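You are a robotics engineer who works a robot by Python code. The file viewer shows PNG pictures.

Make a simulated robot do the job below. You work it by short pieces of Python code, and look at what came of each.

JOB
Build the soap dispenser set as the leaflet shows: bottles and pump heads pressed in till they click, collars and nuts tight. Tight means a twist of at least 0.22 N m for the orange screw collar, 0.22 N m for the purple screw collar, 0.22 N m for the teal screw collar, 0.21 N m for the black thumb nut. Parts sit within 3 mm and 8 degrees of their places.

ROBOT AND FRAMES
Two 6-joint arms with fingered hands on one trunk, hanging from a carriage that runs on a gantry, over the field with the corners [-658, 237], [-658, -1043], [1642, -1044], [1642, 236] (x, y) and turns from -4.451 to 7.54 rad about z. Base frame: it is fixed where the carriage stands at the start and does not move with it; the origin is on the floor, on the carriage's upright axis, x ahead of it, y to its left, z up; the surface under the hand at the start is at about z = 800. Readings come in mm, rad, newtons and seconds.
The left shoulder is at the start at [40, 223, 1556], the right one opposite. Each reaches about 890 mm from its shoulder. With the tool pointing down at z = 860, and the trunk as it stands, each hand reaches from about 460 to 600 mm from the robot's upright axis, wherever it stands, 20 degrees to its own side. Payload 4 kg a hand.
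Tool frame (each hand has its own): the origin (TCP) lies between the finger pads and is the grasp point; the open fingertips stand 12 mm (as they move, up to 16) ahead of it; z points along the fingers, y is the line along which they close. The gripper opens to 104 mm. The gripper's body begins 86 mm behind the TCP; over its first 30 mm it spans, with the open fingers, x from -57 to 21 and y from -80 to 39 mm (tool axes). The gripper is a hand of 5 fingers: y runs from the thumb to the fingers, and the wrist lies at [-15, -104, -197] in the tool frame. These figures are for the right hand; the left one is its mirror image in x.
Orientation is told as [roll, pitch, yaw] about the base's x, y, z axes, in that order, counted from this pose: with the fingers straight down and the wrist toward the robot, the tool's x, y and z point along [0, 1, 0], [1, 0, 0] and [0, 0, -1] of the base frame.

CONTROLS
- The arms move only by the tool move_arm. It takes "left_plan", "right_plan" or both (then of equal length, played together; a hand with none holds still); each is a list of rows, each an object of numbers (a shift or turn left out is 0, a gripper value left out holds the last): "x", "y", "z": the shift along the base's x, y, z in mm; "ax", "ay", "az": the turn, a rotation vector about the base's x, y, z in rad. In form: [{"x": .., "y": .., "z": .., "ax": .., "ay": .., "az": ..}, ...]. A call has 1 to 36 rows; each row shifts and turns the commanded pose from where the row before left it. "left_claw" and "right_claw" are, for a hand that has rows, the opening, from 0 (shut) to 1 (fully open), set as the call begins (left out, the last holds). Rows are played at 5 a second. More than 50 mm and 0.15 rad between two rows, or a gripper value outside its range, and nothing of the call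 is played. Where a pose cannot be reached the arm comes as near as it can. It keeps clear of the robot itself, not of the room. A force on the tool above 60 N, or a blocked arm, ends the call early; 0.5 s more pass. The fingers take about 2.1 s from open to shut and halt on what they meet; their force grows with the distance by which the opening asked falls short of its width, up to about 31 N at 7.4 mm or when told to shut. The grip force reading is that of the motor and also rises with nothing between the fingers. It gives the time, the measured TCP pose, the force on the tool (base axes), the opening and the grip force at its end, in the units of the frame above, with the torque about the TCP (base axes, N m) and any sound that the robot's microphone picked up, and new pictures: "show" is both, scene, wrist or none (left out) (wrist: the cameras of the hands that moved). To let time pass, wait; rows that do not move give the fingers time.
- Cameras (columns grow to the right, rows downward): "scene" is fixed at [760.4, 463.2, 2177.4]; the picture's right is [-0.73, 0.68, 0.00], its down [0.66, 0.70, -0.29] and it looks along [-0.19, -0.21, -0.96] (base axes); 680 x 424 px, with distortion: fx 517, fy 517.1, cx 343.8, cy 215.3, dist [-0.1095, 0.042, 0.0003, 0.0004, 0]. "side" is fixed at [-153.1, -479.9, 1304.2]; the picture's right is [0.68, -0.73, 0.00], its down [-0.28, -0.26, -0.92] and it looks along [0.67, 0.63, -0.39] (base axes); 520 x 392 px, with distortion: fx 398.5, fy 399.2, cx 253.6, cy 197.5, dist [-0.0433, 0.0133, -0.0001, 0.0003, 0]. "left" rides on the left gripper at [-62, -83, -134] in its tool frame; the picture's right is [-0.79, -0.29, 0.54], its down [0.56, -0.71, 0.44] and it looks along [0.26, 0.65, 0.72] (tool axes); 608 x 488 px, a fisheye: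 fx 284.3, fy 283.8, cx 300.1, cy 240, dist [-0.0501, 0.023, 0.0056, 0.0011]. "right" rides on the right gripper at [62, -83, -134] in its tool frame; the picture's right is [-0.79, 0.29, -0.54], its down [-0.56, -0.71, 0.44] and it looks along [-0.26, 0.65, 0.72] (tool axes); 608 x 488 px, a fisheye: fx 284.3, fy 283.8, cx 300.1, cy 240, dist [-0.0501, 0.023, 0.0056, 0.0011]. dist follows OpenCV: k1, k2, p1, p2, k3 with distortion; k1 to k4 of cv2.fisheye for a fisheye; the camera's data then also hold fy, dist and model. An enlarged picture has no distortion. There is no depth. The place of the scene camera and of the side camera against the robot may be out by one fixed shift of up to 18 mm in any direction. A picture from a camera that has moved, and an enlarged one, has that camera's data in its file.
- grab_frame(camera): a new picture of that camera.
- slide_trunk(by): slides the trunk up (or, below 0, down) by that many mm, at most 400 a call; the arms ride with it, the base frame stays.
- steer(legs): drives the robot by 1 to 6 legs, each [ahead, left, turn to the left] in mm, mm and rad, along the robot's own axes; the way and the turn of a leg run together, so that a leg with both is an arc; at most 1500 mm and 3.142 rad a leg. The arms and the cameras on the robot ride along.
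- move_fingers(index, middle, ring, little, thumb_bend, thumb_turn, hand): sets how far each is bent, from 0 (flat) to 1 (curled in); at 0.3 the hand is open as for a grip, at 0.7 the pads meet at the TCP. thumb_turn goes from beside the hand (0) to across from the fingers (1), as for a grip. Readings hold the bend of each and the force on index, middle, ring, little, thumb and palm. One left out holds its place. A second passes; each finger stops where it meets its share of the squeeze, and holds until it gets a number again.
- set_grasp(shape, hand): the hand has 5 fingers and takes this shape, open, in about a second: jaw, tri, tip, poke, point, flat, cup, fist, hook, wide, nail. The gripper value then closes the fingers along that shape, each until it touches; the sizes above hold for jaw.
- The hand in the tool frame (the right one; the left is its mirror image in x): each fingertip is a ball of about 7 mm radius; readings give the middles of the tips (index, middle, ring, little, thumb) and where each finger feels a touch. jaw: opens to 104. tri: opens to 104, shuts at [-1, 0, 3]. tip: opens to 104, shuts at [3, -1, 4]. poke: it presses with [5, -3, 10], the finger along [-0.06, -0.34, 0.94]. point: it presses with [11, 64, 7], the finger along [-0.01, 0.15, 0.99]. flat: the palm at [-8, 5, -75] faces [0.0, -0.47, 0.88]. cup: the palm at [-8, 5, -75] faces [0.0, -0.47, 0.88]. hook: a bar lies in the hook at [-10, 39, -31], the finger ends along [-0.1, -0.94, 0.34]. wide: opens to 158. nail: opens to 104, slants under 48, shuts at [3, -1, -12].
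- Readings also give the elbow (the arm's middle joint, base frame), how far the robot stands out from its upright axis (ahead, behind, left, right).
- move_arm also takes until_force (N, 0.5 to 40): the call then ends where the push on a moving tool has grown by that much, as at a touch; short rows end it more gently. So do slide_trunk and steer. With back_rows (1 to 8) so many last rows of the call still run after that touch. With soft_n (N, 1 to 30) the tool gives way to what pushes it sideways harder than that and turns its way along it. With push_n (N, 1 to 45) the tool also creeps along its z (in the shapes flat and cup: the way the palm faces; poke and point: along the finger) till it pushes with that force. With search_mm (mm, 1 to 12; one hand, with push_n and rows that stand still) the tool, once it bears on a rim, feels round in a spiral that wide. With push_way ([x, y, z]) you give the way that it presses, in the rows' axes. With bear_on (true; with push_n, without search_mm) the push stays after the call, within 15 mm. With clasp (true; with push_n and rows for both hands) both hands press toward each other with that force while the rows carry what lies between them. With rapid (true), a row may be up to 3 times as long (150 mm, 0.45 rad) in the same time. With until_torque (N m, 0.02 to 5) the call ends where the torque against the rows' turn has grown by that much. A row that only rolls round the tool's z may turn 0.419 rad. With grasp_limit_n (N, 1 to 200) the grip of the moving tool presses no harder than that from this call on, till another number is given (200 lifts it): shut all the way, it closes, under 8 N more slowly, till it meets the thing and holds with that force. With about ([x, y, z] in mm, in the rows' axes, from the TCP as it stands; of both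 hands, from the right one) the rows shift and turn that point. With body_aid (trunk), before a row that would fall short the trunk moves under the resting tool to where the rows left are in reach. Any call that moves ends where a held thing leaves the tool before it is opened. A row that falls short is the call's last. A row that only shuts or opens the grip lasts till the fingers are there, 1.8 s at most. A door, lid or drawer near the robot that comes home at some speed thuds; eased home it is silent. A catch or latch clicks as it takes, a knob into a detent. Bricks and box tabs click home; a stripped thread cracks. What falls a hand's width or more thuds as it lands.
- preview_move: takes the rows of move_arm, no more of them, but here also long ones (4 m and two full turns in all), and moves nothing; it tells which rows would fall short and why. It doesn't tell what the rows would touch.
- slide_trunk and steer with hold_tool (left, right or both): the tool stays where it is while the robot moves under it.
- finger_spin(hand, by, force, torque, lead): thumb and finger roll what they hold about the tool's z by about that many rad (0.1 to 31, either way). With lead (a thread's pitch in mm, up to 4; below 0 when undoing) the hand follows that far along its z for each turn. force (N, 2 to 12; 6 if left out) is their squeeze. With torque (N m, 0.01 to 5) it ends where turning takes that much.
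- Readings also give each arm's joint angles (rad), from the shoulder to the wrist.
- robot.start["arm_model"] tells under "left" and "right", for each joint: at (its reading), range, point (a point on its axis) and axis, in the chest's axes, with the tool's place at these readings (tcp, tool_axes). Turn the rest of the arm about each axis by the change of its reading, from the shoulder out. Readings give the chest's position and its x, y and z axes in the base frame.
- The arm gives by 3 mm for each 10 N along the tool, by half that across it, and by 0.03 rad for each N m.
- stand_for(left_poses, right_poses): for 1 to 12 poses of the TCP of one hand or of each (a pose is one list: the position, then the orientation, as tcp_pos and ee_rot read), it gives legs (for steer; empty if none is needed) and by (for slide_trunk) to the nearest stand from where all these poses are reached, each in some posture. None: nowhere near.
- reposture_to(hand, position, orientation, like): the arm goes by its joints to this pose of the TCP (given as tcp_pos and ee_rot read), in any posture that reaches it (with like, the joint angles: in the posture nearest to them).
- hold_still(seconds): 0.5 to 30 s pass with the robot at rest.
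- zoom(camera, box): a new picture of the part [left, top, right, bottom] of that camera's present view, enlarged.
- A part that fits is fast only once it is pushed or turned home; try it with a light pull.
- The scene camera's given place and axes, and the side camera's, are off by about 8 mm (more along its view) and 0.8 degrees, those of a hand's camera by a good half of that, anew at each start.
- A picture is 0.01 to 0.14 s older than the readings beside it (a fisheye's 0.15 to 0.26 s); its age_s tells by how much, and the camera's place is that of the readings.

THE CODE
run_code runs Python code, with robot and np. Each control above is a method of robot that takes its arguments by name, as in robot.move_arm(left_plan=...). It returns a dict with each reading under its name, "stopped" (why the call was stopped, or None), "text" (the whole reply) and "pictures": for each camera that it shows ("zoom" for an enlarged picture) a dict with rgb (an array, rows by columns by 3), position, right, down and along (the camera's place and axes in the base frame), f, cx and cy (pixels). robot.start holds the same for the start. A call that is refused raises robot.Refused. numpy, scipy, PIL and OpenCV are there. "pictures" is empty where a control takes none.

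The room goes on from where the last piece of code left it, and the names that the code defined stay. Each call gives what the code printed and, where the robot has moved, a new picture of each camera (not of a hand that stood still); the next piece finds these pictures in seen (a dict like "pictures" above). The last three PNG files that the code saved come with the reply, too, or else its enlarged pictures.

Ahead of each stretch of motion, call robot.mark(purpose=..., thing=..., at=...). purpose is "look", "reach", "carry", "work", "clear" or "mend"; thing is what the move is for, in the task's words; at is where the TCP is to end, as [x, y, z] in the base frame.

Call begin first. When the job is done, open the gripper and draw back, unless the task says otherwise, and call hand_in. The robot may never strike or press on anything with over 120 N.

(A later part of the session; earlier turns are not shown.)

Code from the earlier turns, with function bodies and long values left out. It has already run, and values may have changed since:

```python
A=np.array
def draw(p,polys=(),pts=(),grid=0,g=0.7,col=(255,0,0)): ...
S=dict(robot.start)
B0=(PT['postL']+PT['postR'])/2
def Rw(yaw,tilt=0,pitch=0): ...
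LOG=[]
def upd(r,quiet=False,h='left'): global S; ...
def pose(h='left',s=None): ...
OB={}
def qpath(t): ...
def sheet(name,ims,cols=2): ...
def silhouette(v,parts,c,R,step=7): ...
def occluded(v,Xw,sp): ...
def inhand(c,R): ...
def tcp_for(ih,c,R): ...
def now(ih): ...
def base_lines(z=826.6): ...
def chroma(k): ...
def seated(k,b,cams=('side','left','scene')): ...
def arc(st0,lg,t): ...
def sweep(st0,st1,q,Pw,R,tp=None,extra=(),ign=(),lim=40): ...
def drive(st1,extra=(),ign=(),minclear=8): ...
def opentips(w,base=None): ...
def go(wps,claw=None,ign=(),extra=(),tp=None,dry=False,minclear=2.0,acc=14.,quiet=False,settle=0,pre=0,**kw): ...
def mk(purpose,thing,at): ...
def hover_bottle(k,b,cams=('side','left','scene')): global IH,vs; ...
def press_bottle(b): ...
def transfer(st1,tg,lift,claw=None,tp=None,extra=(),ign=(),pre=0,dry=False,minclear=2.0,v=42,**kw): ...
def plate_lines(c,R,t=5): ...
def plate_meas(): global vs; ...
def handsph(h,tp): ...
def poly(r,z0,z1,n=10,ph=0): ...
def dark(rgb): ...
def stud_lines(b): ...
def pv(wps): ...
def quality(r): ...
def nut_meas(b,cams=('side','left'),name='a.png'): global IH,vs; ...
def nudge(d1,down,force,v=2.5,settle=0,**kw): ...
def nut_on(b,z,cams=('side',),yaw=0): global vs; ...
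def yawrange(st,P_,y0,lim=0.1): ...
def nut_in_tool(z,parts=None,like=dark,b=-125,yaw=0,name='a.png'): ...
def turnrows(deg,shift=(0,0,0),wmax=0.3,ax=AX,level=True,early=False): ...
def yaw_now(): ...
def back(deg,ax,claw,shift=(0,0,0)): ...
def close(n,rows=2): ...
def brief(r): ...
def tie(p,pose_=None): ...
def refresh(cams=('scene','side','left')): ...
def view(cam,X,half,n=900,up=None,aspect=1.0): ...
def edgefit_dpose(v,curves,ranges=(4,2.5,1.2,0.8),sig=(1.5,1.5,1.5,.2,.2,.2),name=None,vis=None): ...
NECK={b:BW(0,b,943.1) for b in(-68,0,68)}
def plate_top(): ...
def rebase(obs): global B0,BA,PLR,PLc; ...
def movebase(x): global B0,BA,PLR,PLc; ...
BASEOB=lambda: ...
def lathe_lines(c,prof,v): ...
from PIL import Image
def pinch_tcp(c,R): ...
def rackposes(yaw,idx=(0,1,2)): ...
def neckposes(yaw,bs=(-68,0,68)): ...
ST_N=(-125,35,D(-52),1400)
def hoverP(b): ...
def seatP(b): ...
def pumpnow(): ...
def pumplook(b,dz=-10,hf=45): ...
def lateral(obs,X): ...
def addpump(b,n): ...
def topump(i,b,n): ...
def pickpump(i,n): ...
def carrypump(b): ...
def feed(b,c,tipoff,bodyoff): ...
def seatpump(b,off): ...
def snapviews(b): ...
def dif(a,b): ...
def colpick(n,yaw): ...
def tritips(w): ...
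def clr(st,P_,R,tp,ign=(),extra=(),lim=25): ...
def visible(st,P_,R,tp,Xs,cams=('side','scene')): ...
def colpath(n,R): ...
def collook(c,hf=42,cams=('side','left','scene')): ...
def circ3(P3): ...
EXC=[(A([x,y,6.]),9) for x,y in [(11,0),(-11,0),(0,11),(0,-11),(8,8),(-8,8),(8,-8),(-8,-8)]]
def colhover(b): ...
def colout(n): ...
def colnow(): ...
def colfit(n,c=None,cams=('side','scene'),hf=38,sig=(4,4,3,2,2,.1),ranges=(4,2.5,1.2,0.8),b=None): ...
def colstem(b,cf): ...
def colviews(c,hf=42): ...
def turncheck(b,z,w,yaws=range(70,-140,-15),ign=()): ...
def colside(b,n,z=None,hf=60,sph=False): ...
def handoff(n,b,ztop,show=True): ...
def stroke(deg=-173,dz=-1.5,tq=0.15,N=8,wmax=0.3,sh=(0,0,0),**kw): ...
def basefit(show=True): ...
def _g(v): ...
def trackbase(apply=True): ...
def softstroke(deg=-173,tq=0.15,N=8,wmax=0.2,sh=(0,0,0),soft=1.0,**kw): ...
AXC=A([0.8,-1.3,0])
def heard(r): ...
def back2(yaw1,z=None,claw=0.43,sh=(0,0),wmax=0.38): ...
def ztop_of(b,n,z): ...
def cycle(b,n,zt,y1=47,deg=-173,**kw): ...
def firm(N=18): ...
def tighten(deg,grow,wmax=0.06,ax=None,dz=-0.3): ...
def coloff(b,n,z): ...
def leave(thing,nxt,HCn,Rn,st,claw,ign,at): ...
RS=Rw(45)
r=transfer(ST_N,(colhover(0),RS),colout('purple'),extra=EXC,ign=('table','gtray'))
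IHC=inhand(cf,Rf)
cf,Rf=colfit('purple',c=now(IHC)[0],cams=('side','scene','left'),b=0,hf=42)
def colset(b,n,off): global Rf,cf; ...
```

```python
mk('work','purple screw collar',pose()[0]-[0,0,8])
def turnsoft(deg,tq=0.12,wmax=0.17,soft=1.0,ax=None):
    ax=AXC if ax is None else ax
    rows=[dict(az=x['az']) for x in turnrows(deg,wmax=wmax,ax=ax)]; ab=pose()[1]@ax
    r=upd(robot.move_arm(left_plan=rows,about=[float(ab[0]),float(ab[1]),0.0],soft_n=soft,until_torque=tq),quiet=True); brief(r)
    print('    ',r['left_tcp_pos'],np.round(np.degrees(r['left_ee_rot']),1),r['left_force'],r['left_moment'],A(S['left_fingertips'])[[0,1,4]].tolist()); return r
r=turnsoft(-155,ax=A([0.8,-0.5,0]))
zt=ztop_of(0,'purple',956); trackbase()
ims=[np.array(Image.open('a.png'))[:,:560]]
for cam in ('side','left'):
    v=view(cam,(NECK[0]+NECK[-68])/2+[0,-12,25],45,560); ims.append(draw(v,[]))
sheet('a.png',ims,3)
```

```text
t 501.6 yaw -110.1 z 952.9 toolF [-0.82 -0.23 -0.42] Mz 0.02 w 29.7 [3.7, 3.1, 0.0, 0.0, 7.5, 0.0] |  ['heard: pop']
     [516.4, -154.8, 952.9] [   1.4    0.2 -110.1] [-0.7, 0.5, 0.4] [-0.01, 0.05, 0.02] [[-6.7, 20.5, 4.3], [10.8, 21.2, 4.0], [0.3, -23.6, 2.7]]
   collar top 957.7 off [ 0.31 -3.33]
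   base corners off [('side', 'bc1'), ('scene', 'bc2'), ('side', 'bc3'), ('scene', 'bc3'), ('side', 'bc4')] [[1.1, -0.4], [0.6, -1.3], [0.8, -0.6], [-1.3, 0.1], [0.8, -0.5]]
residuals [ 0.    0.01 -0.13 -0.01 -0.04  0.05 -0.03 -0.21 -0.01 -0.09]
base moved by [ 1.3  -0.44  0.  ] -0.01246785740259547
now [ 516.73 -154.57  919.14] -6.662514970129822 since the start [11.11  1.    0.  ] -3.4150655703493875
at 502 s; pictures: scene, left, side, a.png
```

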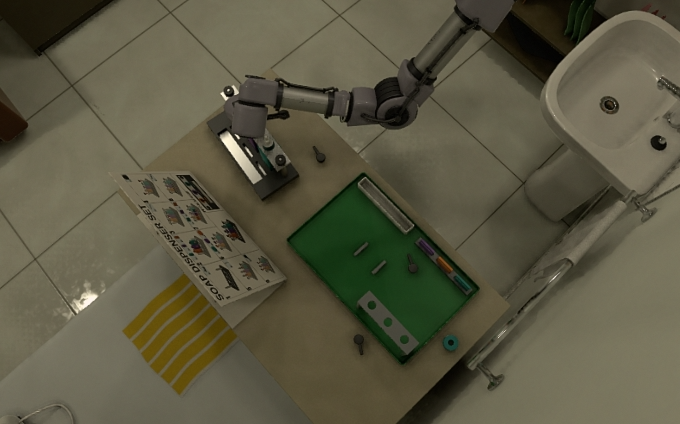

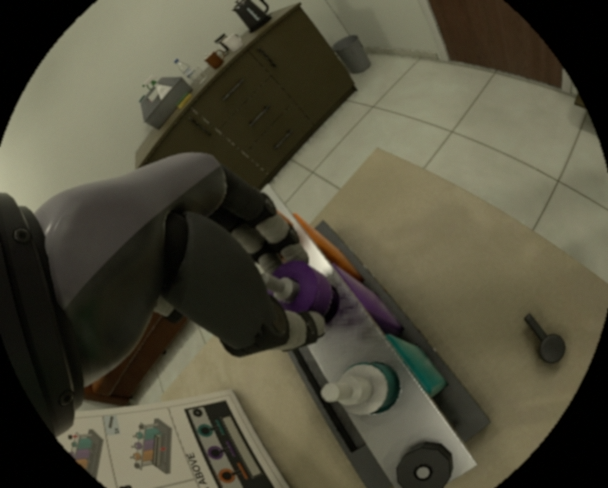

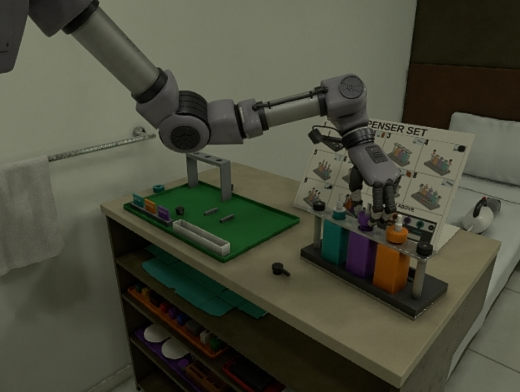

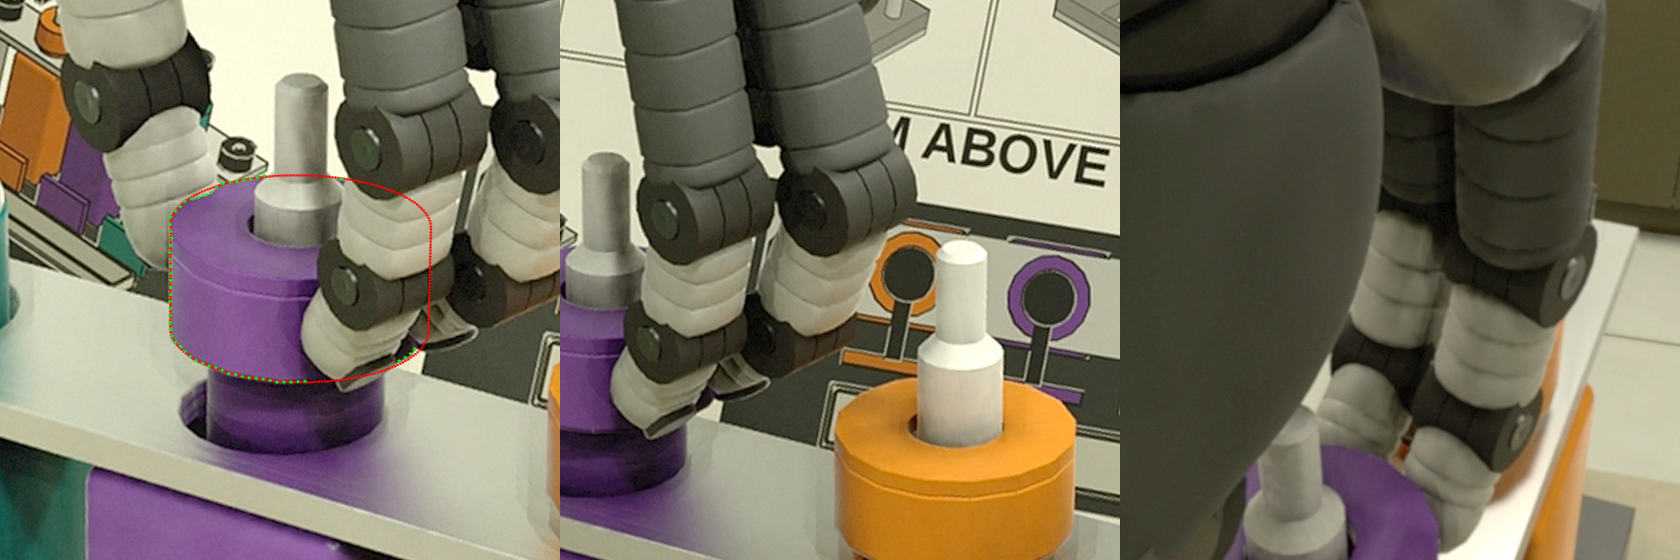

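```python
def cycle(b,n,zt,y1=47,deg=-173,bsh=(0,0),**kw):
    back2(y1,z=zt-3.3,claw=0.42,sh=bsh)
    zt=ztop_of(b,n,zt); ih=handoff(n,b,zt,show=False)
    sh=0.7*(pose()[1]@(ih-A([-0.2,-2.0,0]))); sh[2]=0
    assert np.linalg.norm(sh)<3.0,sh
    r=softstroke(deg=deg,sh=sh,**kw); return r,zt-3.0*abs(yaw_now()-y1)/360
zt=955.9
r,zt=cycle(0,'purple',zt,tq=0.12,bsh=(1.0,-0.3))
trackbase(); zt2=ztop_of(0,'purple',zt)
```

```text
t 505.1 yaw 47.2 z 952.6 toolF [-0.01  0.28 -0.4 ] Mz -0.02 w 43.2 [0.1, 0.0, 0.0, 0.1, 0.0, 0.0] |  []
     [519.1, -153.2, 952.6] [-0.5 -0.1 47.2]
   collar top 955.8 off [ 0.12 -0.57]
   collar in hand [ 1.31 -3.09 -3.22] -> shift hand by [-1.61 -0.95]
   closed 506.0 [-0.3, -0.3, -0.2] [1.0, 0.7, 0.0, 0.0, 1.5, 0.0] []
t 510.0 yaw -125.8 z 951.8 toolF [ 0.57 -0.91  0.32] Mz 0.03 w 29.4 [3.3, 2.7, 0.1, 0.0, 7.6, 0.1] |  []
     [516.7, -154.1, 951.8] [   1.2    0.3 -125.8] [1.0, 0.4, -0.3] [0.01, 0.01, 0.03] [[-7.0, 22.2, 4.0], [9.7, 21.9, 3.8], [0.1, -23.7, 3.8]]
   base corners off [('side', 'bc1'), ('scene', 'bc2'), ('side', 'bc3'), ('scene', 'bc3'), ('side', 'bc4')] [[0.0, -0.0], [0.0, -0.1], [0.1, 0.1], [0.1, 0.2], [0.1, 0.0]]
   collar top 954.7 off [ 0.2  -0.34]
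at 510 s; pictures: scene, left, side, a.png
```

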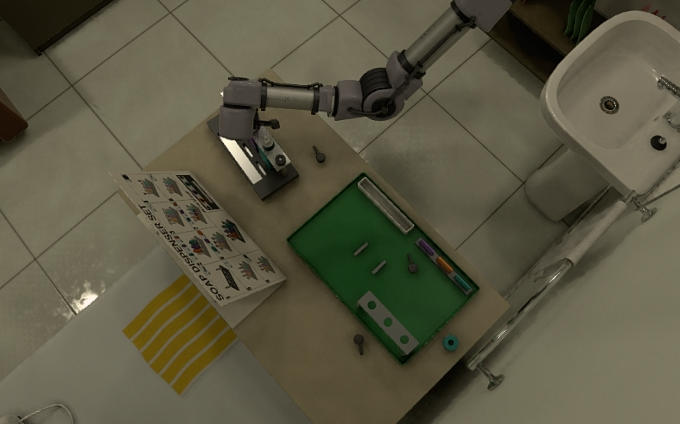

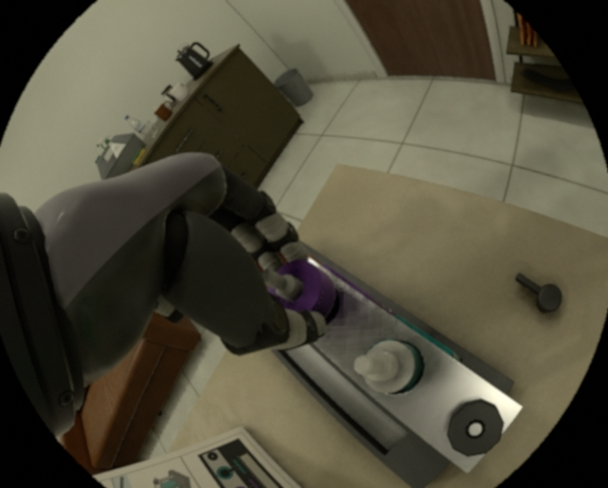

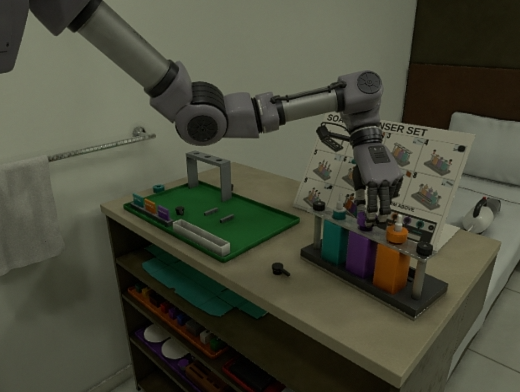

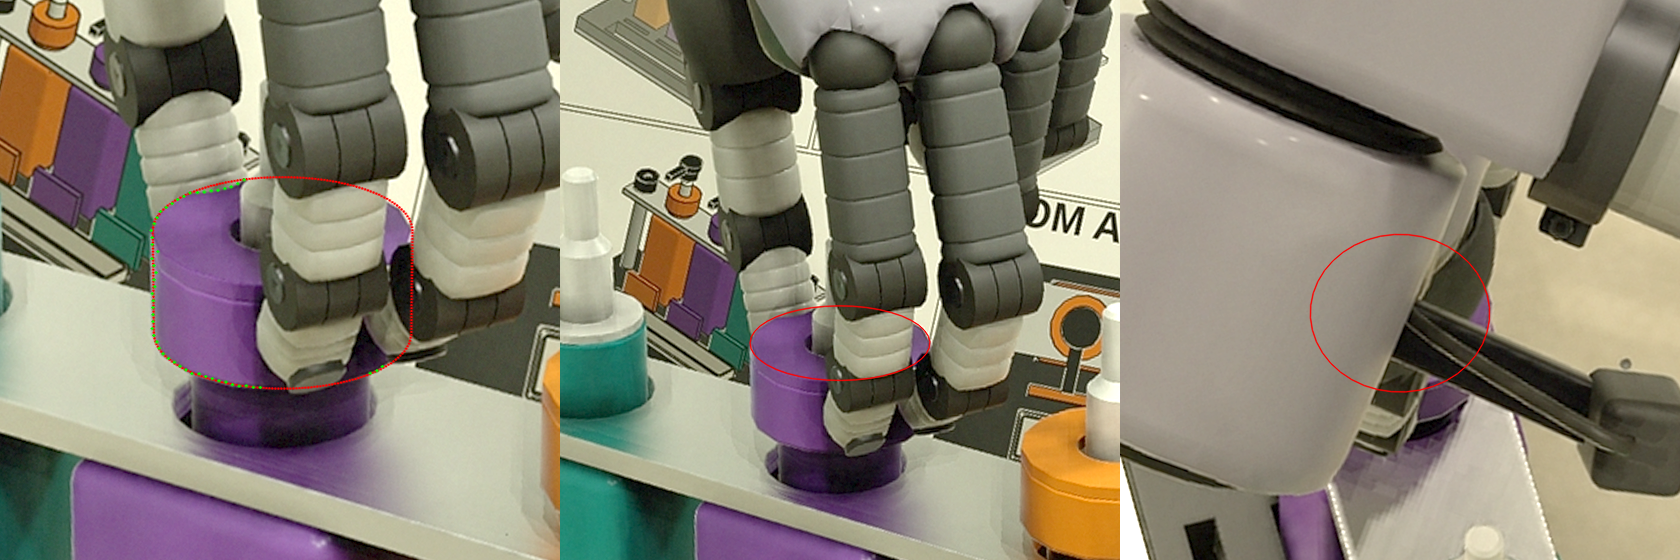

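```python
def spin(b,n,zt,kmax,**kw):
    for k in range(kmax):
        nlog=len(LOG); B1=B0.copy()
        r,zt=cycle(b,n,zt,tq=0.12,**kw)
        refresh(('side','scene')); trackbase()
        if r['stopped'] or any(heard(l) for l in LOG[nlog:]) or np.linalg.norm(r['left_force'])>3 or np.linalg.norm(B0-B1)>1: break
    return r,zt
r,zt=spin(0,'purple',zt,5)
zt2=ztop_of(0,'purple',zt)
```

```text
t 513.5 yaw 47.1 z 952.3 toolF [ 0.2   0.36 -0.2 ] Mz 0.01 w 43.5 [0.0, 0.0, 0.1, 0.1, 0.0, 0.1] |  []
     [519.8, -151.7, 952.3] [-0.5 -0.1 47.1]
   collar top 954.3 off [ 0.17 -0.21]
   collar in hand [-0.   -2.22 -2.03] -> shift hand by [-0.06 -1.21]
   closed 514.8 [0.5, -0.3, -0.2] [3.0, 3.4, 0.0, 0.1, 6.8, 0.1] []
t 518.6 yaw -125.9 z 952.0 toolF [-0.22  0.04  0.09] Mz 0.06 w 31.1 [2.8, 3.7, 0.0, 0.0, 6.2, 0.0] |  []
     [515.4, -151.7, 952.0] [   1.4    0.6 -125.9] [-0.2, 0.1, -0.1] [-0.03, 0.02, 0.06] [[-8.0, 20.9, 3.7], [9.6, 21.1, 3.7], [-0.8, -25.7, 3.4]]
   base corners off [('side', 'bc1'), ('scene', 'bc2'), ('side', 'bc3'), ('scene', 'bc3'), ('side', 'bc4')] [[0.0, -0.0], [0.0, -0.1], [0.1, 0.1], [0.1, 0.2], [0.1, 0.0]]
t 521.9 yaw 47.1 z 950.3 toolF [0.13 0.29 0.6 ] Mz 0.02 w 43.1 [0.1, 0.0, 0.0, 0.0, 0.1, 0.0] |  ['heard: snap']
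     [518.1, -151.6, 950.3] [-0.3  0.  47.1]
   collar top 952.9 off [ 0.21 -0.23]
   collar in hand [-1.   -2.87 -2.62] -> shift hand by [ 0.24 -2.37]
   closed 523.2 [-0.4, -1.1, -0.2] [4.3, 3.3, 0.0, 0.0, 7.4, 0.0] ['heard: pop']
t 527.0 yaw -126.1 z 950.9 toolF [-0.27 -0.54 -0.1 ] Mz 0.04 w 28.8 [3.9, 3.1, 0.0, 0.0, 7.4, 0.1] |  []
     [515.2, -154.7, 950.9] [   1.6    0.5 -126.1] [0.1, 0.6, 0.1] [0.01, 0.01, 0.04] [[-6.6, 20.5, 4.1], [10.0, 19.8, 4.5], [0.5, -25.0, 3.0]]
   base corners off [('side', 'bc1'), ('scene', 'bc2'), ('side', 'bc3'), ('scene', 'bc3'), ('side', 'bc4')] [[0.0, -0.0], [0.0, -0.1], [0.1, 0.1], [0.1, 0.2], [0.1, 0.0]]
   collar top 952.0 off [ 0.32 -0.46]
at 527 s; pictures: scene, side, a.png
```

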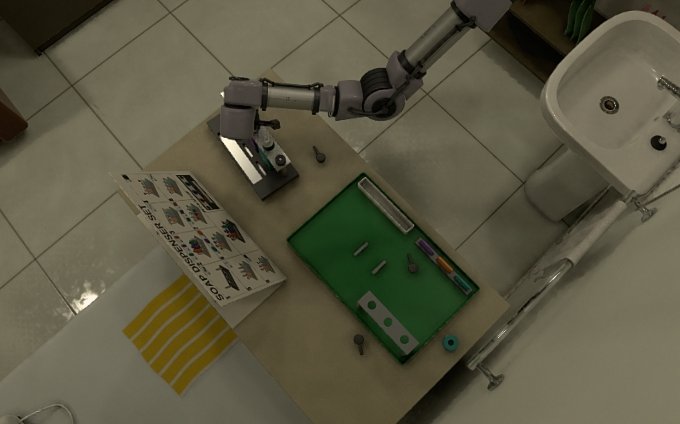

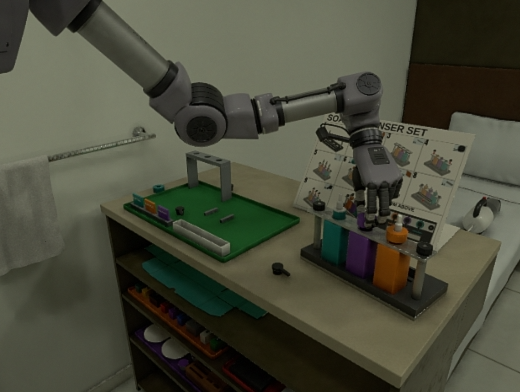

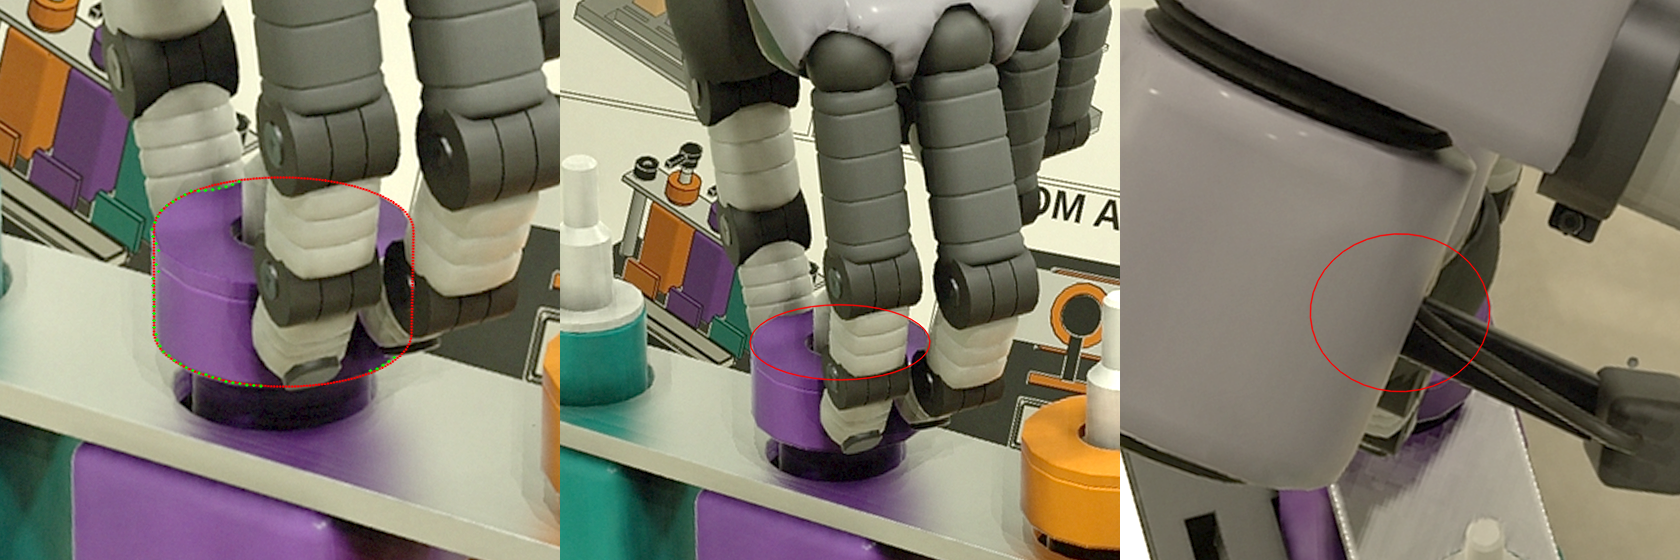

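```python
def spin(b,n,zt,kmax,**kw):
    for k in range(kmax):
        nlog=len(LOG); B1=B0.copy()
        r,zt=cycle(b,n,zt,tq=0.12,**kw)
        refresh(('side','scene')); trackbase()
        hs=' '.join(sum([heard(l) for l in LOG[nlog:]],[])).replace('heard:','').replace('snap','').replace('pop','').replace(',','').strip()
        if r['stopped'] or hs or np.linalg.norm(r['left_force'])>3 or np.linalg.norm(B0-B1)>1: break
    return r,zt
r,zt=spin(0,'purple',951.5,3)
zt2=ztop_of(0,'purple',zt)
```

```text
t 530.5 yaw 47.4 z 947.7 toolF [ 1.12  0.19 -0.41] Mz 0.02 w 42.6 [0.0, 0.1, 0.0, 0.0, 0.0, 0.0] |  ['heard: snap']
     [517.9, -152.7, 947.7] [-0.5 -0.1 47.4]
   collar top 951.6 off [ 0.16 -0.29]
   collar in hand [-0.25 -2.58 -3.91] -> shift hand by [-0.13 -1.63]
   closed 531.8 [0.3, 0.6, -0.6] [3.3, 2.3, 0.0, 0.0, 5.6, 0.1] ['heard: pop']
t 535.6 yaw -125.7 z 947.3 toolF [-0.04 -1.94 -0.2 ] Mz 0.04 w 29.7 [3.6, 3.2, 0.0, 0.0, 7.6, 0.0] |  []
     [514.8, -153.1, 947.3] [   1.3    0.1 -125.7] [1.1, 1.6, 0.2] [-0.04, 0.03, 0.04] [[-7.4, 20.3, 4.0], [9.7, 21.0, 3.6], [0.3, -24.6, 2.9]]
   base corners off [('side', 'bc1'), ('scene', 'bc2'), ('side', 'bc3'), ('scene', 'bc3'), ('side', 'bc4')] [[0.0, -0.0], [0.0, -0.1], [0.1, 0.1], [0.1, 0.2], [0.1, 0.0]]
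t 539.0 yaw 47.2 z 948.7 toolF [ 0.15 -0.42 -0.9 ] Mz 0.02 w 43.8 [0.0, 0.0, 0.0, 0.1, 0.1, 0.0] |  []
     [518.6, -154.2, 948.7] [-0.3  0.2 47.2]
   collar top 949.9 off [ 0.12 -0.11]
   collar in hand [ 0.02 -2.32 -1.23] -> shift hand by [-0.12 -1.28]
   closed 540.3 [-0.3, -0.9, 0.7] [3.6, 1.4, 0.0, 0.1, 4.7, 0.1] []
t 544.2 yaw -125.9 z 947.9 toolF [ 1.03 -0.13 -0.38] Mz 0.02 w 29.9 [4.8, 2.7, 0.0, 0.1, 7.4, 0.1] |  []
     [516.6, -155.0, 947.9] [   1.     0.5 -125.9] [0.9, -0.5, 0.4] [0.01, -0.04, 0.02] [[-6.9, 20.6, 4.5], [9.4, 21.2, 3.2], [-0.4, -25.1, 4.0]]
   base corners off [('side', 'bc1'), ('scene', 'bc2'), ('side', 'bc3'), ('scene', 'bc3'), ('side', 'bc4')] [[0.2, -0.0], [0.0, 0.1], [0.2, 0.1], [0.1, 0.2], [0.1, 0.0]]
t 547.7 yaw 47.3 z 945.0 toolF [ 1.   -0.24  0.59] Mz 0.01 w 41.9 [0.0, 0.1, 0.0, 0.1, 0.1, 0.1] |  []
     [519.0, -152.5, 945.0] [-0.3 -0.2 47.3]
   collar top 949.1 off [ 0.09 -0.1 ]
   collar in hand [ 0.1  -3.01 -4.07] -> shift hand by [-0.67 -1.72]
   closed 549.2 [-0.8, 0.1, 0.3] [4.1, 3.5, 0.0, 0.0, 7.9, 0.0] []
t 552.2 yaw -70.4 z 945.4 toolF [-2.99 -1.39 -0.67] Mz 0.12 w 27.7 [1.9, 4.6, 0.1, 0.1, 9.0, 0.0] | stopped in row 13 (left hand): the torque grew by the amount asked; th []
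     [515.7, -157.1, 945.4] [  1.3   0.  -70.4] [-3.3, 0.3, 0.6] [-0.01, 0.04, 0.12] [[-7.1, 18.6, 4.0], [10.4, 22.3, 4.2], [0.1, -23.1, 3.1]]
   base corners off [('side', 'bc1'), ('scene', 'bc2'), ('side', 'bc3'), ('scene', 'bc3'), ('side', 'bc4')] [[1.0, -0.8], [0.3, -1.9], [0.4, -0.2], [-0.5, 0.1], [-0.0, -0.4]]
residuals [-0.03  0.01  0.05  0.04 -0.04 -0.03 -0.11 -0.13 -0.12  0.  ]
base moved by [1.25 0.14 0.  ] -0.2595977511622004
now [ 517.98 -154.43  919.14] -6.922112721292022 since the start [12.36  1.13  0.  ] -3.6746633215115883
   collar top 947.4 off [3.83 0.03]
at 552 s; pictures: scene, left, side, a.png
```

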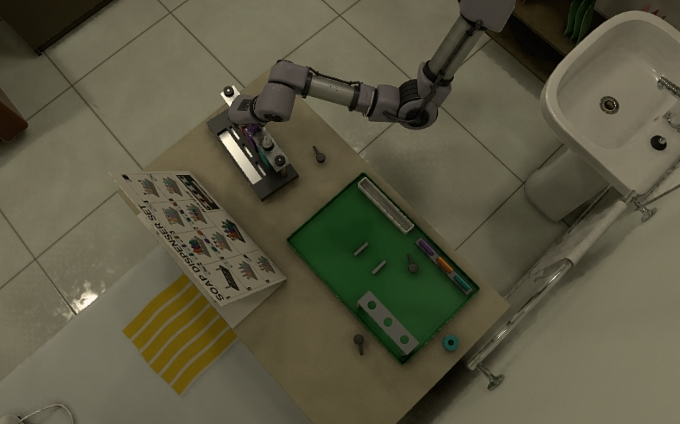

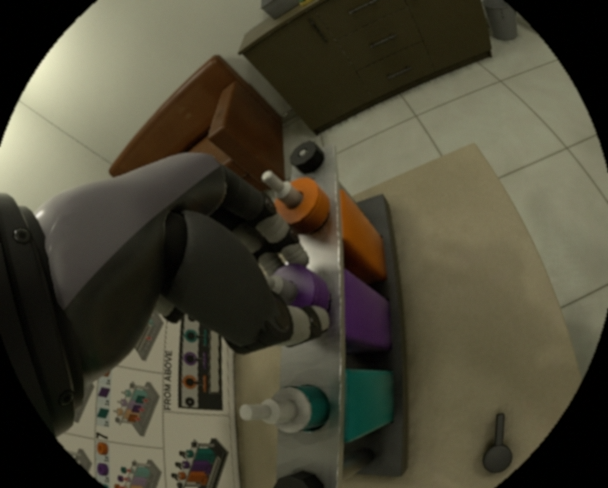

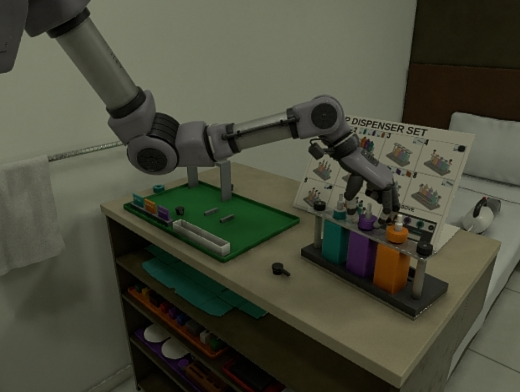

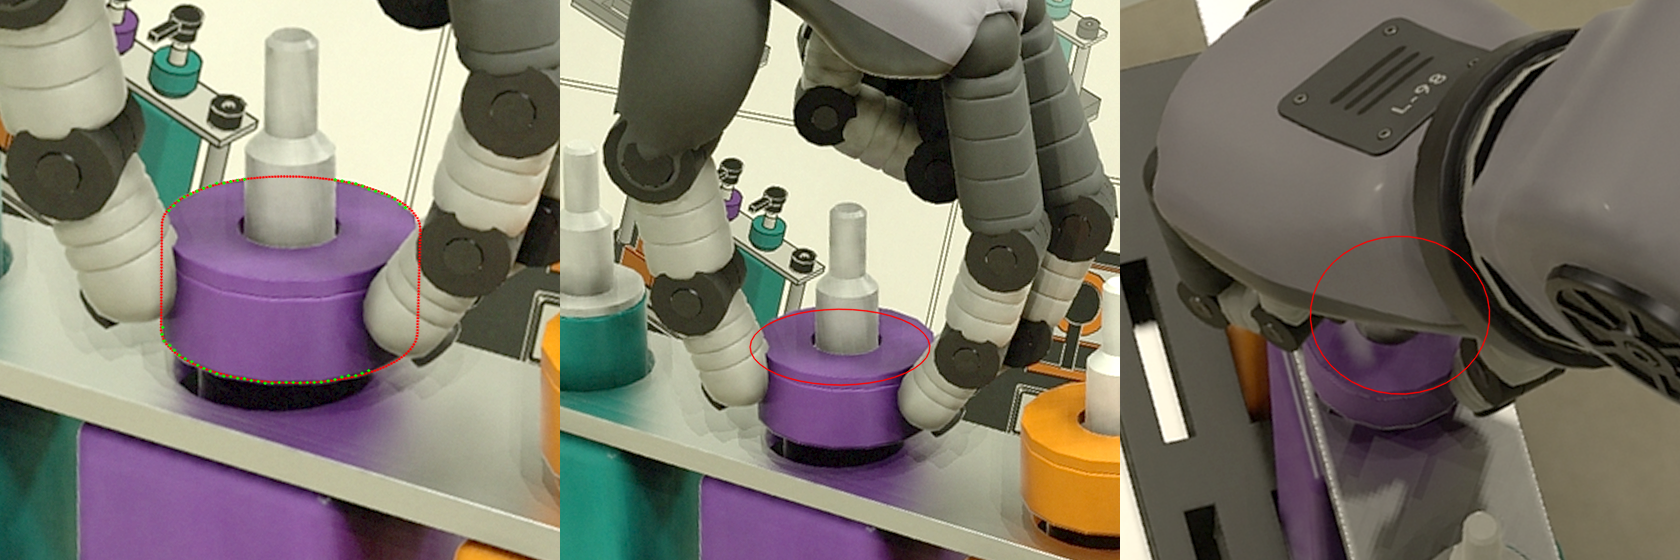

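```python
back2(-48,z=944.8,claw=0.42,sh=(2.0,1.5),wmax=0.25)
zt=ztop_of(0,'purple',948); trackbase(); ih=handoff('purple',0,zt)
```

```text
t 554.5 yaw -47.8 z 945.7 toolF [ 0.53  0.75 -0.7 ] Mz -0.02 w 43.1 [0.1, 0.0, 0.1, 0.1, 0.0, 0.1] |  []
     [517.8, -154.8, 945.7] [  0.   -0.1 -47.8]
   collar top 942.4 off [10.47  5.06]
   base corners off [('side', 'bc1'), ('scene', 'bc2'), ('side', 'bc3'), ('scene', 'bc3'), ('side', 'bc4')] [[0.3, -0.1], [0.1, -0.4], [0.2, -0.1], [-0.2, 0.2], [0.2, -0.1]]
residuals [-0.03  0.02 -0.05  0.01 -0.06 -0.04 -0.09 -0.23 -0.09 -0.01]
base moved by [ 0.31 -0.08  0.  ] -0.014989727494898282
now [ 518.28 -154.51  919.14] -6.937102448786921 since the start [12.67  1.06  0.  ] -3.689653049006486
   collar in hand [3.49 3.87 3.33] -> shift hand by [ 5.46 -2.03]
at 555 s; pictures: scene, left, side, a.png, c.png
```

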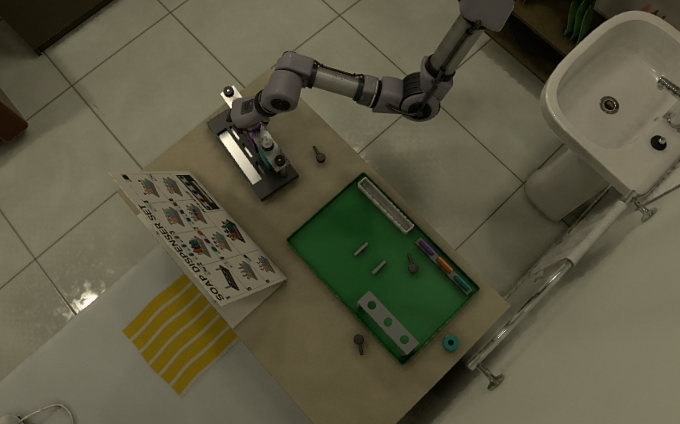

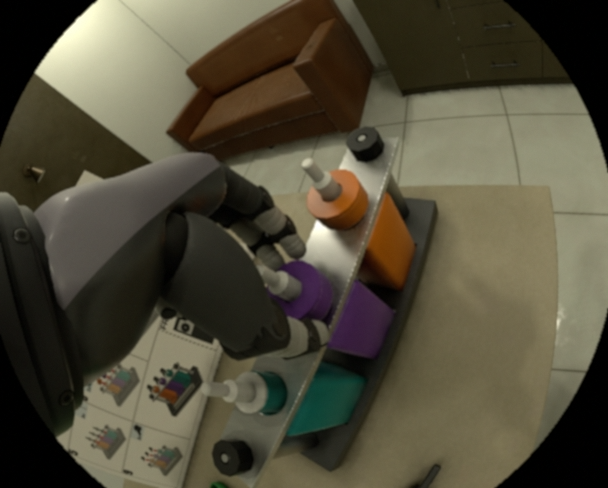

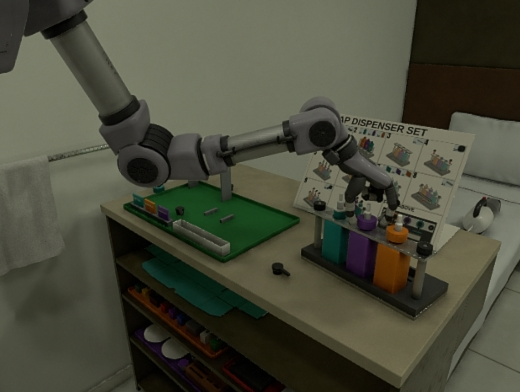

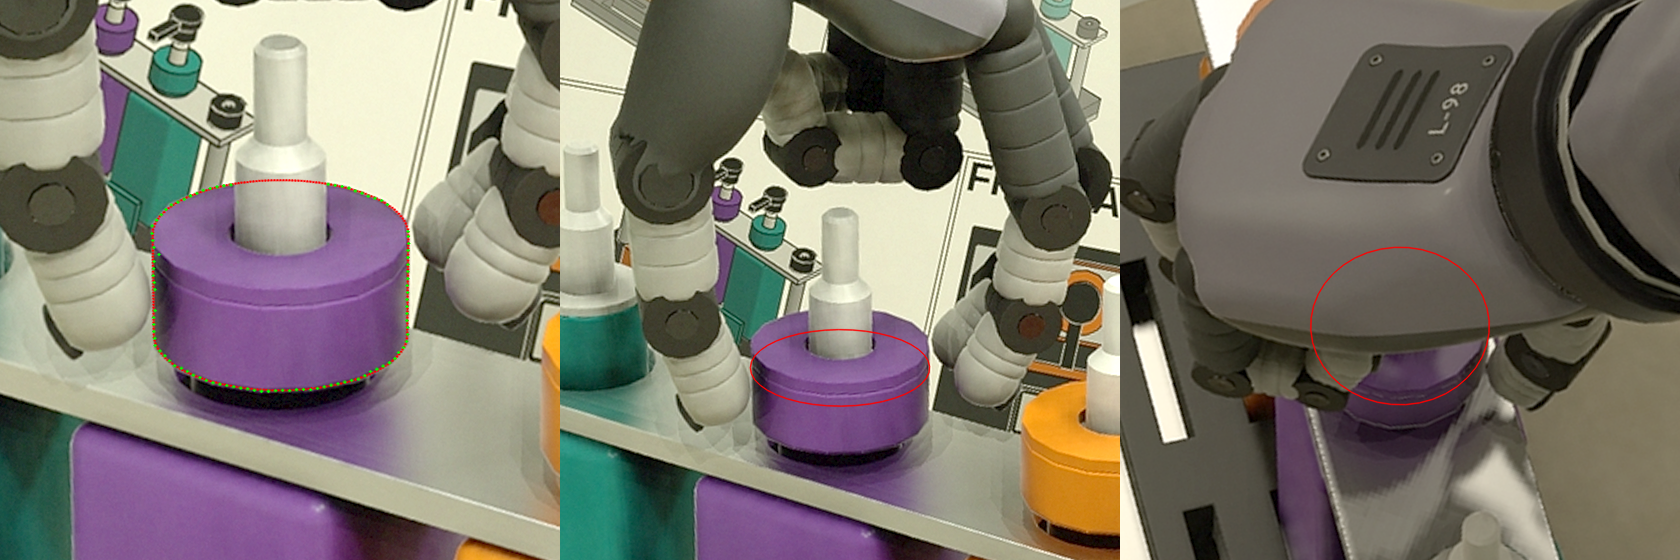

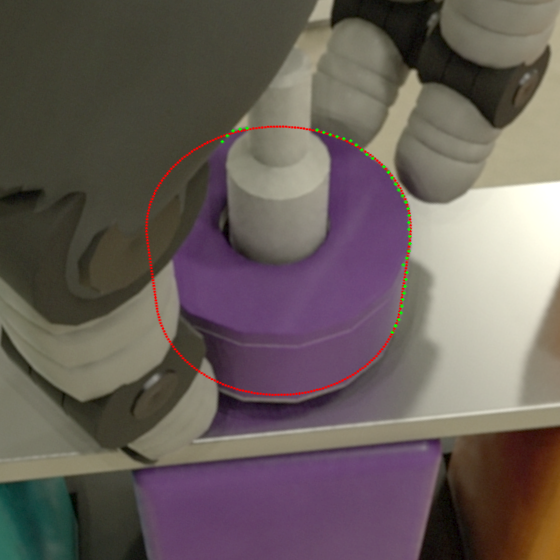

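```python
e=coloff(0,'purple',948.1); ih=handoff('purple',0,948.1,show=False)
print('axis by readings',(pose()[0]+pose()[1]@AXC-NECK[0])[:2])
```

```text
side 110 pts, median |e| 0.14 mean 0.14
    scene 28 pts, median |e| 0.16 mean 0.13
   fit [ 517.79 -155.    948.18] rpy [-0.01  1.23  0.  ] change [-0.67 -0.49  0.08 -0.01  1.23  0.  ]
   off [-0.5  -0.49  0.08]
   collar in hand [ 1.08 -0.9  -2.4 ] -> shift hand by [ 0.47 -0.1 ]
axis by readings [-0.76  1.21]
at 555 s; pictures: a.png
```

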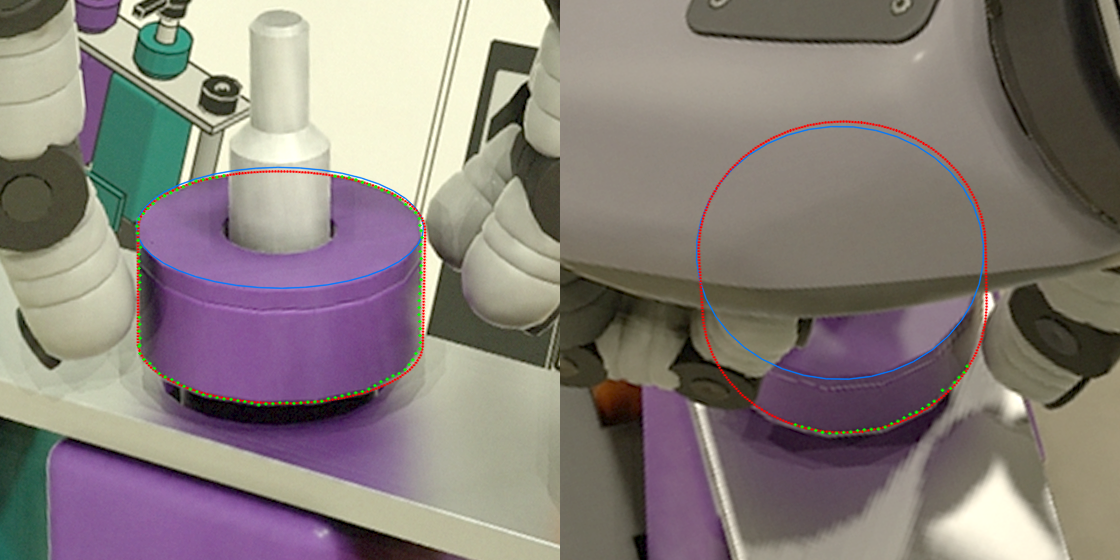

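```python
r=upd(robot.move_arm(left_plan=[dict(x=0.8,y=0.2,z=-0.8),{},{}],left_claw=0.0,grasp_limit_n=18),quiet=True); brief(r); print(r['left_force'],A(S['left_fingertips'])[[0,1,4]].tolist())
r=tighten(-38,0.27,ax=A([0.3,-1.3,0]))
r=upd(robot.hold_still(seconds=0.5),quiet=True); brief(r); print(r['left_moment'],r['left_force'])
e=coloff(0,'purple',948.1); trackbase()
```

```text
t 555.6 yaw -48.0 z 944.4 toolF [-0.36 -0.05  0.2 ] Mz -0.02 w 32.4 [5.1, 5.5, 0.0, 0.0, 11.2, 0.0] |  []
[-0.3, -0.2, -0.2] [[-8.1, 22.7, 4.6], [9.6, 23.2, 4.5], [0.5, -22.9, 3.5]]
t 557.9 yaw -64.0 z 943.8 toolF [-1.35 -0.43 -0.2 ] Mz 0.26 w 28.5 [6.1, 10.6, 0.0, 0.0, 18.5, 0.0] | stopped in row 7 (left hand): the torque grew by the amount asked; the []
     [518.0, -155.4, 943.8] [-1.4, -0.2, 0.2] [0.01, -0.02, 0.26] [[-7.6, 21.9, 3.9], [10.9, 22.0, 3.7], [-1.9, -21.3, 2.8]]
t 558.4 yaw -64.0 z 943.8 toolF [-0.77 -0.48 -0.4 ] Mz 0.32 w 28.0 [5.9, 10.4, 0.0, 0.0, 18.1, 0.0] |  []
[0.0, 0.0, 0.32] [-0.9, 0.1, 0.4]
    side 75 pts, median |e| 0.12 mean 0.06
    scene 36 pts, median |e| 0.11 mean 0.05
   fit [ 519.33 -155.74  948.35] rpy [-0.    1.58  0.  ] change [ 0.83 -1.22  0.25 -0.    1.58  0.  ]
   off [ 1.05 -1.22  0.25]
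   base corners off [('side', 'bc1'), ('scene', 'bc2'), ('side', 'bc3'), ('scene', 'bc3'), ('side', 'bc4')] [[0.2, -0.0], [0.0, -0.1], [0.1, 0.1], [0.1, 0.2], [0.1, 0.0]]
at 558 s; pictures: scene, left, side, a.png
```

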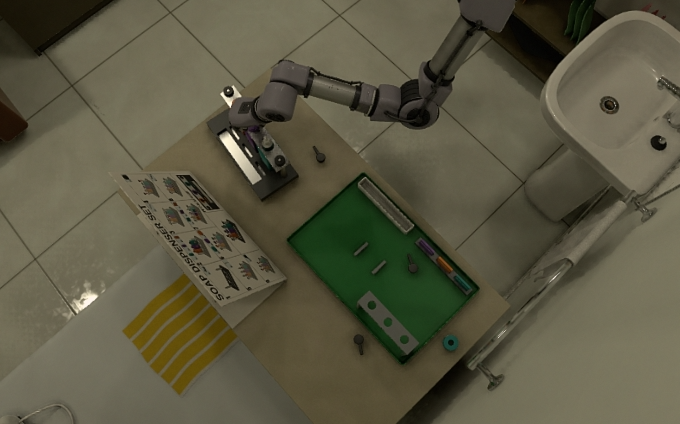

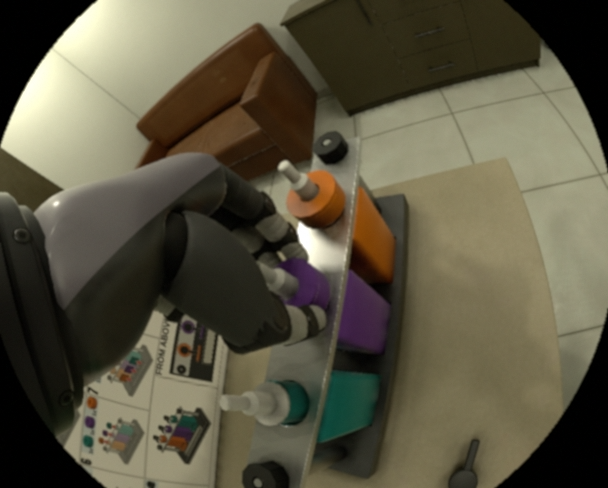

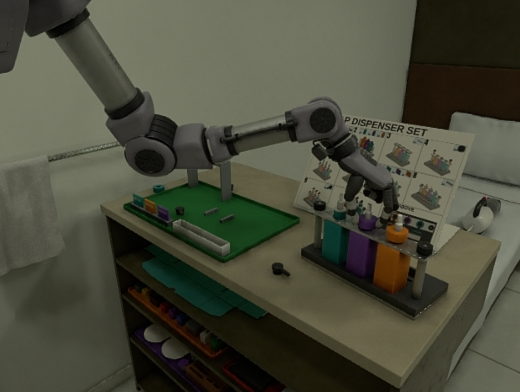

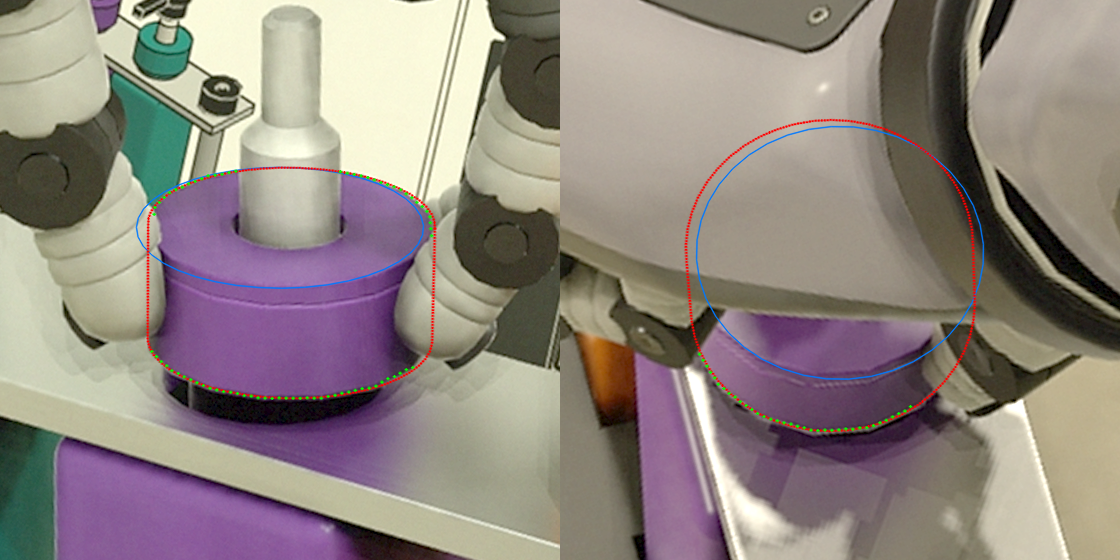

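```python
mk('mend','purple bottle',pose()[0]-[0,0,3])
def relax(deg,sh):
    rows=turnrows(deg,shift=(sh[0],sh[1],-0.5),wmax=0.08,ax=A([0.3,-1.3,0]))
    r=upd(robot.move_arm(left_plan=rows+[{}]*2,left_claw=0.0,grasp_limit_n=10),quiet=True); brief(r); print(r['left_tcp_pos'],r.get('left_mean force')); return r
r=relax(10.5,(-0.6,0.9))
e=coloff(0,'purple',948.1)
```

```text
t 560.1 yaw -54.1 z 943.6 toolF [-1.32 -0.22  0.7 ] Mz -0.02 w 31.1 [2.1, 4.9, 0.1, 0.1, 6.1, 0.0] |  []
[517.6, -155.5, 943.6] [-1.67, -1.14, -0.16]
    side 79 pts, median |e| 0.07 mean 0.06
    scene 31 pts, median |e| 0.08 mean 0.06
   fit [ 521.43 -153.7   948.37] rpy [-0.01  1.94 -0.  ] change [ 2.87  0.81  0.28 -0.01  1.94  0.  ]
   off [3.14 0.81 0.27]
at 560 s; pictures: scene, left, side, a.png
```

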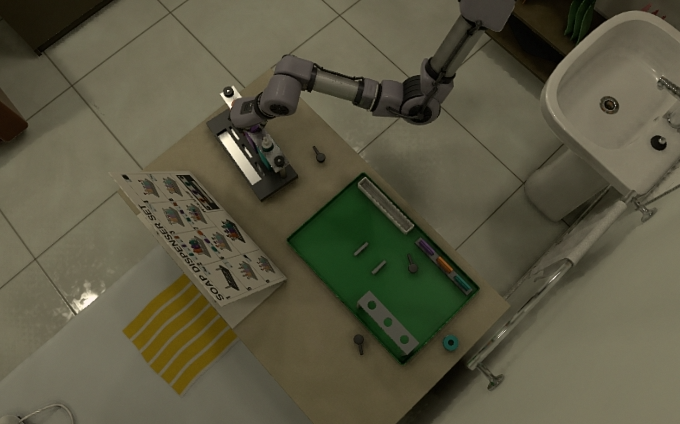

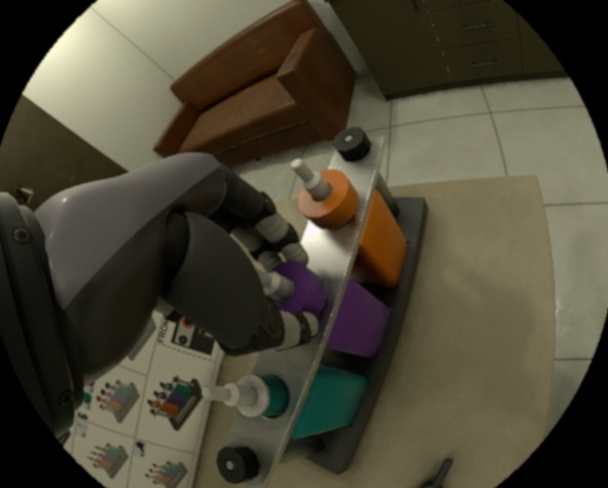

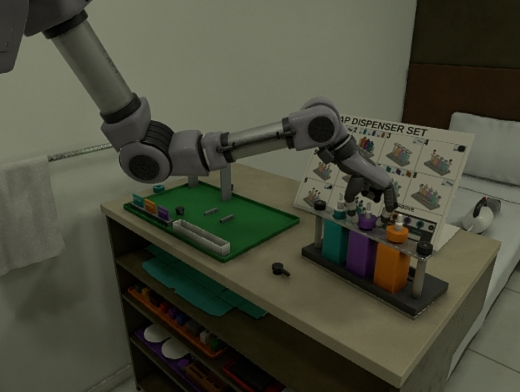

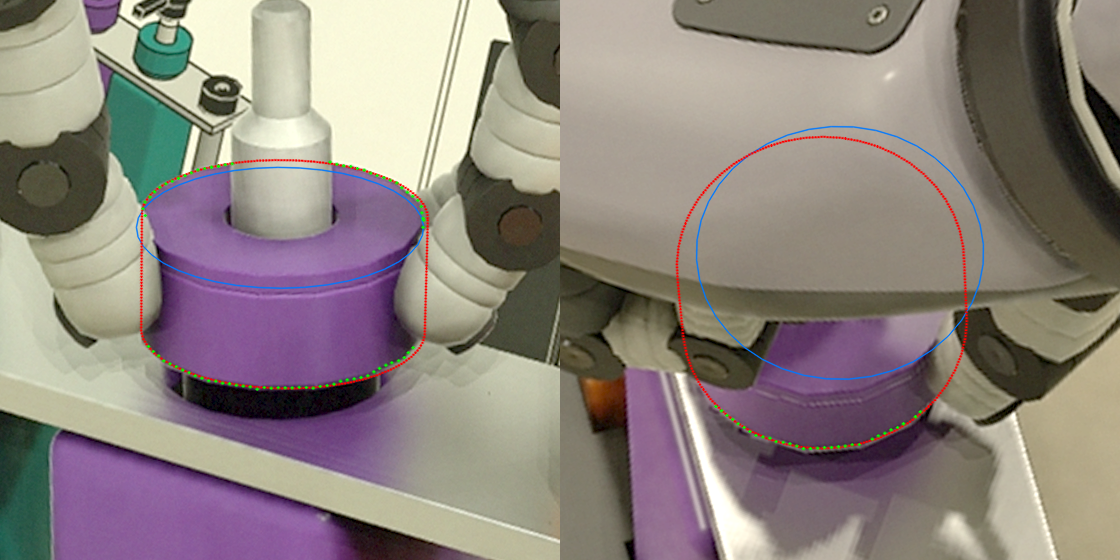

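```python
r=upd(robot.move_arm(left_plan=[dict(x=-1.2,y=-0.4,z=-0.4)]*3+[dict(z=-0.6)]*2+[{}]*2),quiet=True); brief(r); print(r['left_tcp_pos'],r.get('left_mean force'))
refresh(); trackbase(); e=coloff(0,'purple',948.1)
```

```text
t 561.8 yaw -54.1 z 942.7 toolF [ 1.01  0.49 -3.  ] Mz -0.07 w 31.0 [3.4, 5.8, 0.0, 0.0, 7.9, 0.0] |  []
[514.3, -155.0, 942.7] [1.07, 0.01, 3.46]
   base corners off [('side', 'bc1'), ('scene', 'bc2'), ('side', 'bc3'), ('scene', 'bc3'), ('side', 'bc4')] [[0.9, -1.0], [-0.1, -2.0], [0.1, -0.5], [-0.7, 0.6], [-0.2, -0.5]]
residuals [-0.08 -0.    0.05  0.05 -0.07 -0.01 -0.13 -0.27 -0.15 -0.13]
base moved by [1.51 0.48 0.  ] -0.20791627065145896
now [ 519.8  -154.03  919.14] -7.145018719438379 since the start [14.18  1.54  0.  ] -3.897569319657945
    side 76 pts, median |e| 0.10 mean 0.07
    scene 32 pts, median |e| 0.07 mean 0.07
   fit [ 519.04 -154.56  948.11] rpy [-0.01  0.99  0.  ] change [-0.89 -0.53  0.01 -0.01  0.99  0.  ]
   off [-0.75 -0.53  0.01]
at 562 s; pictures: scene, side, a.png
```

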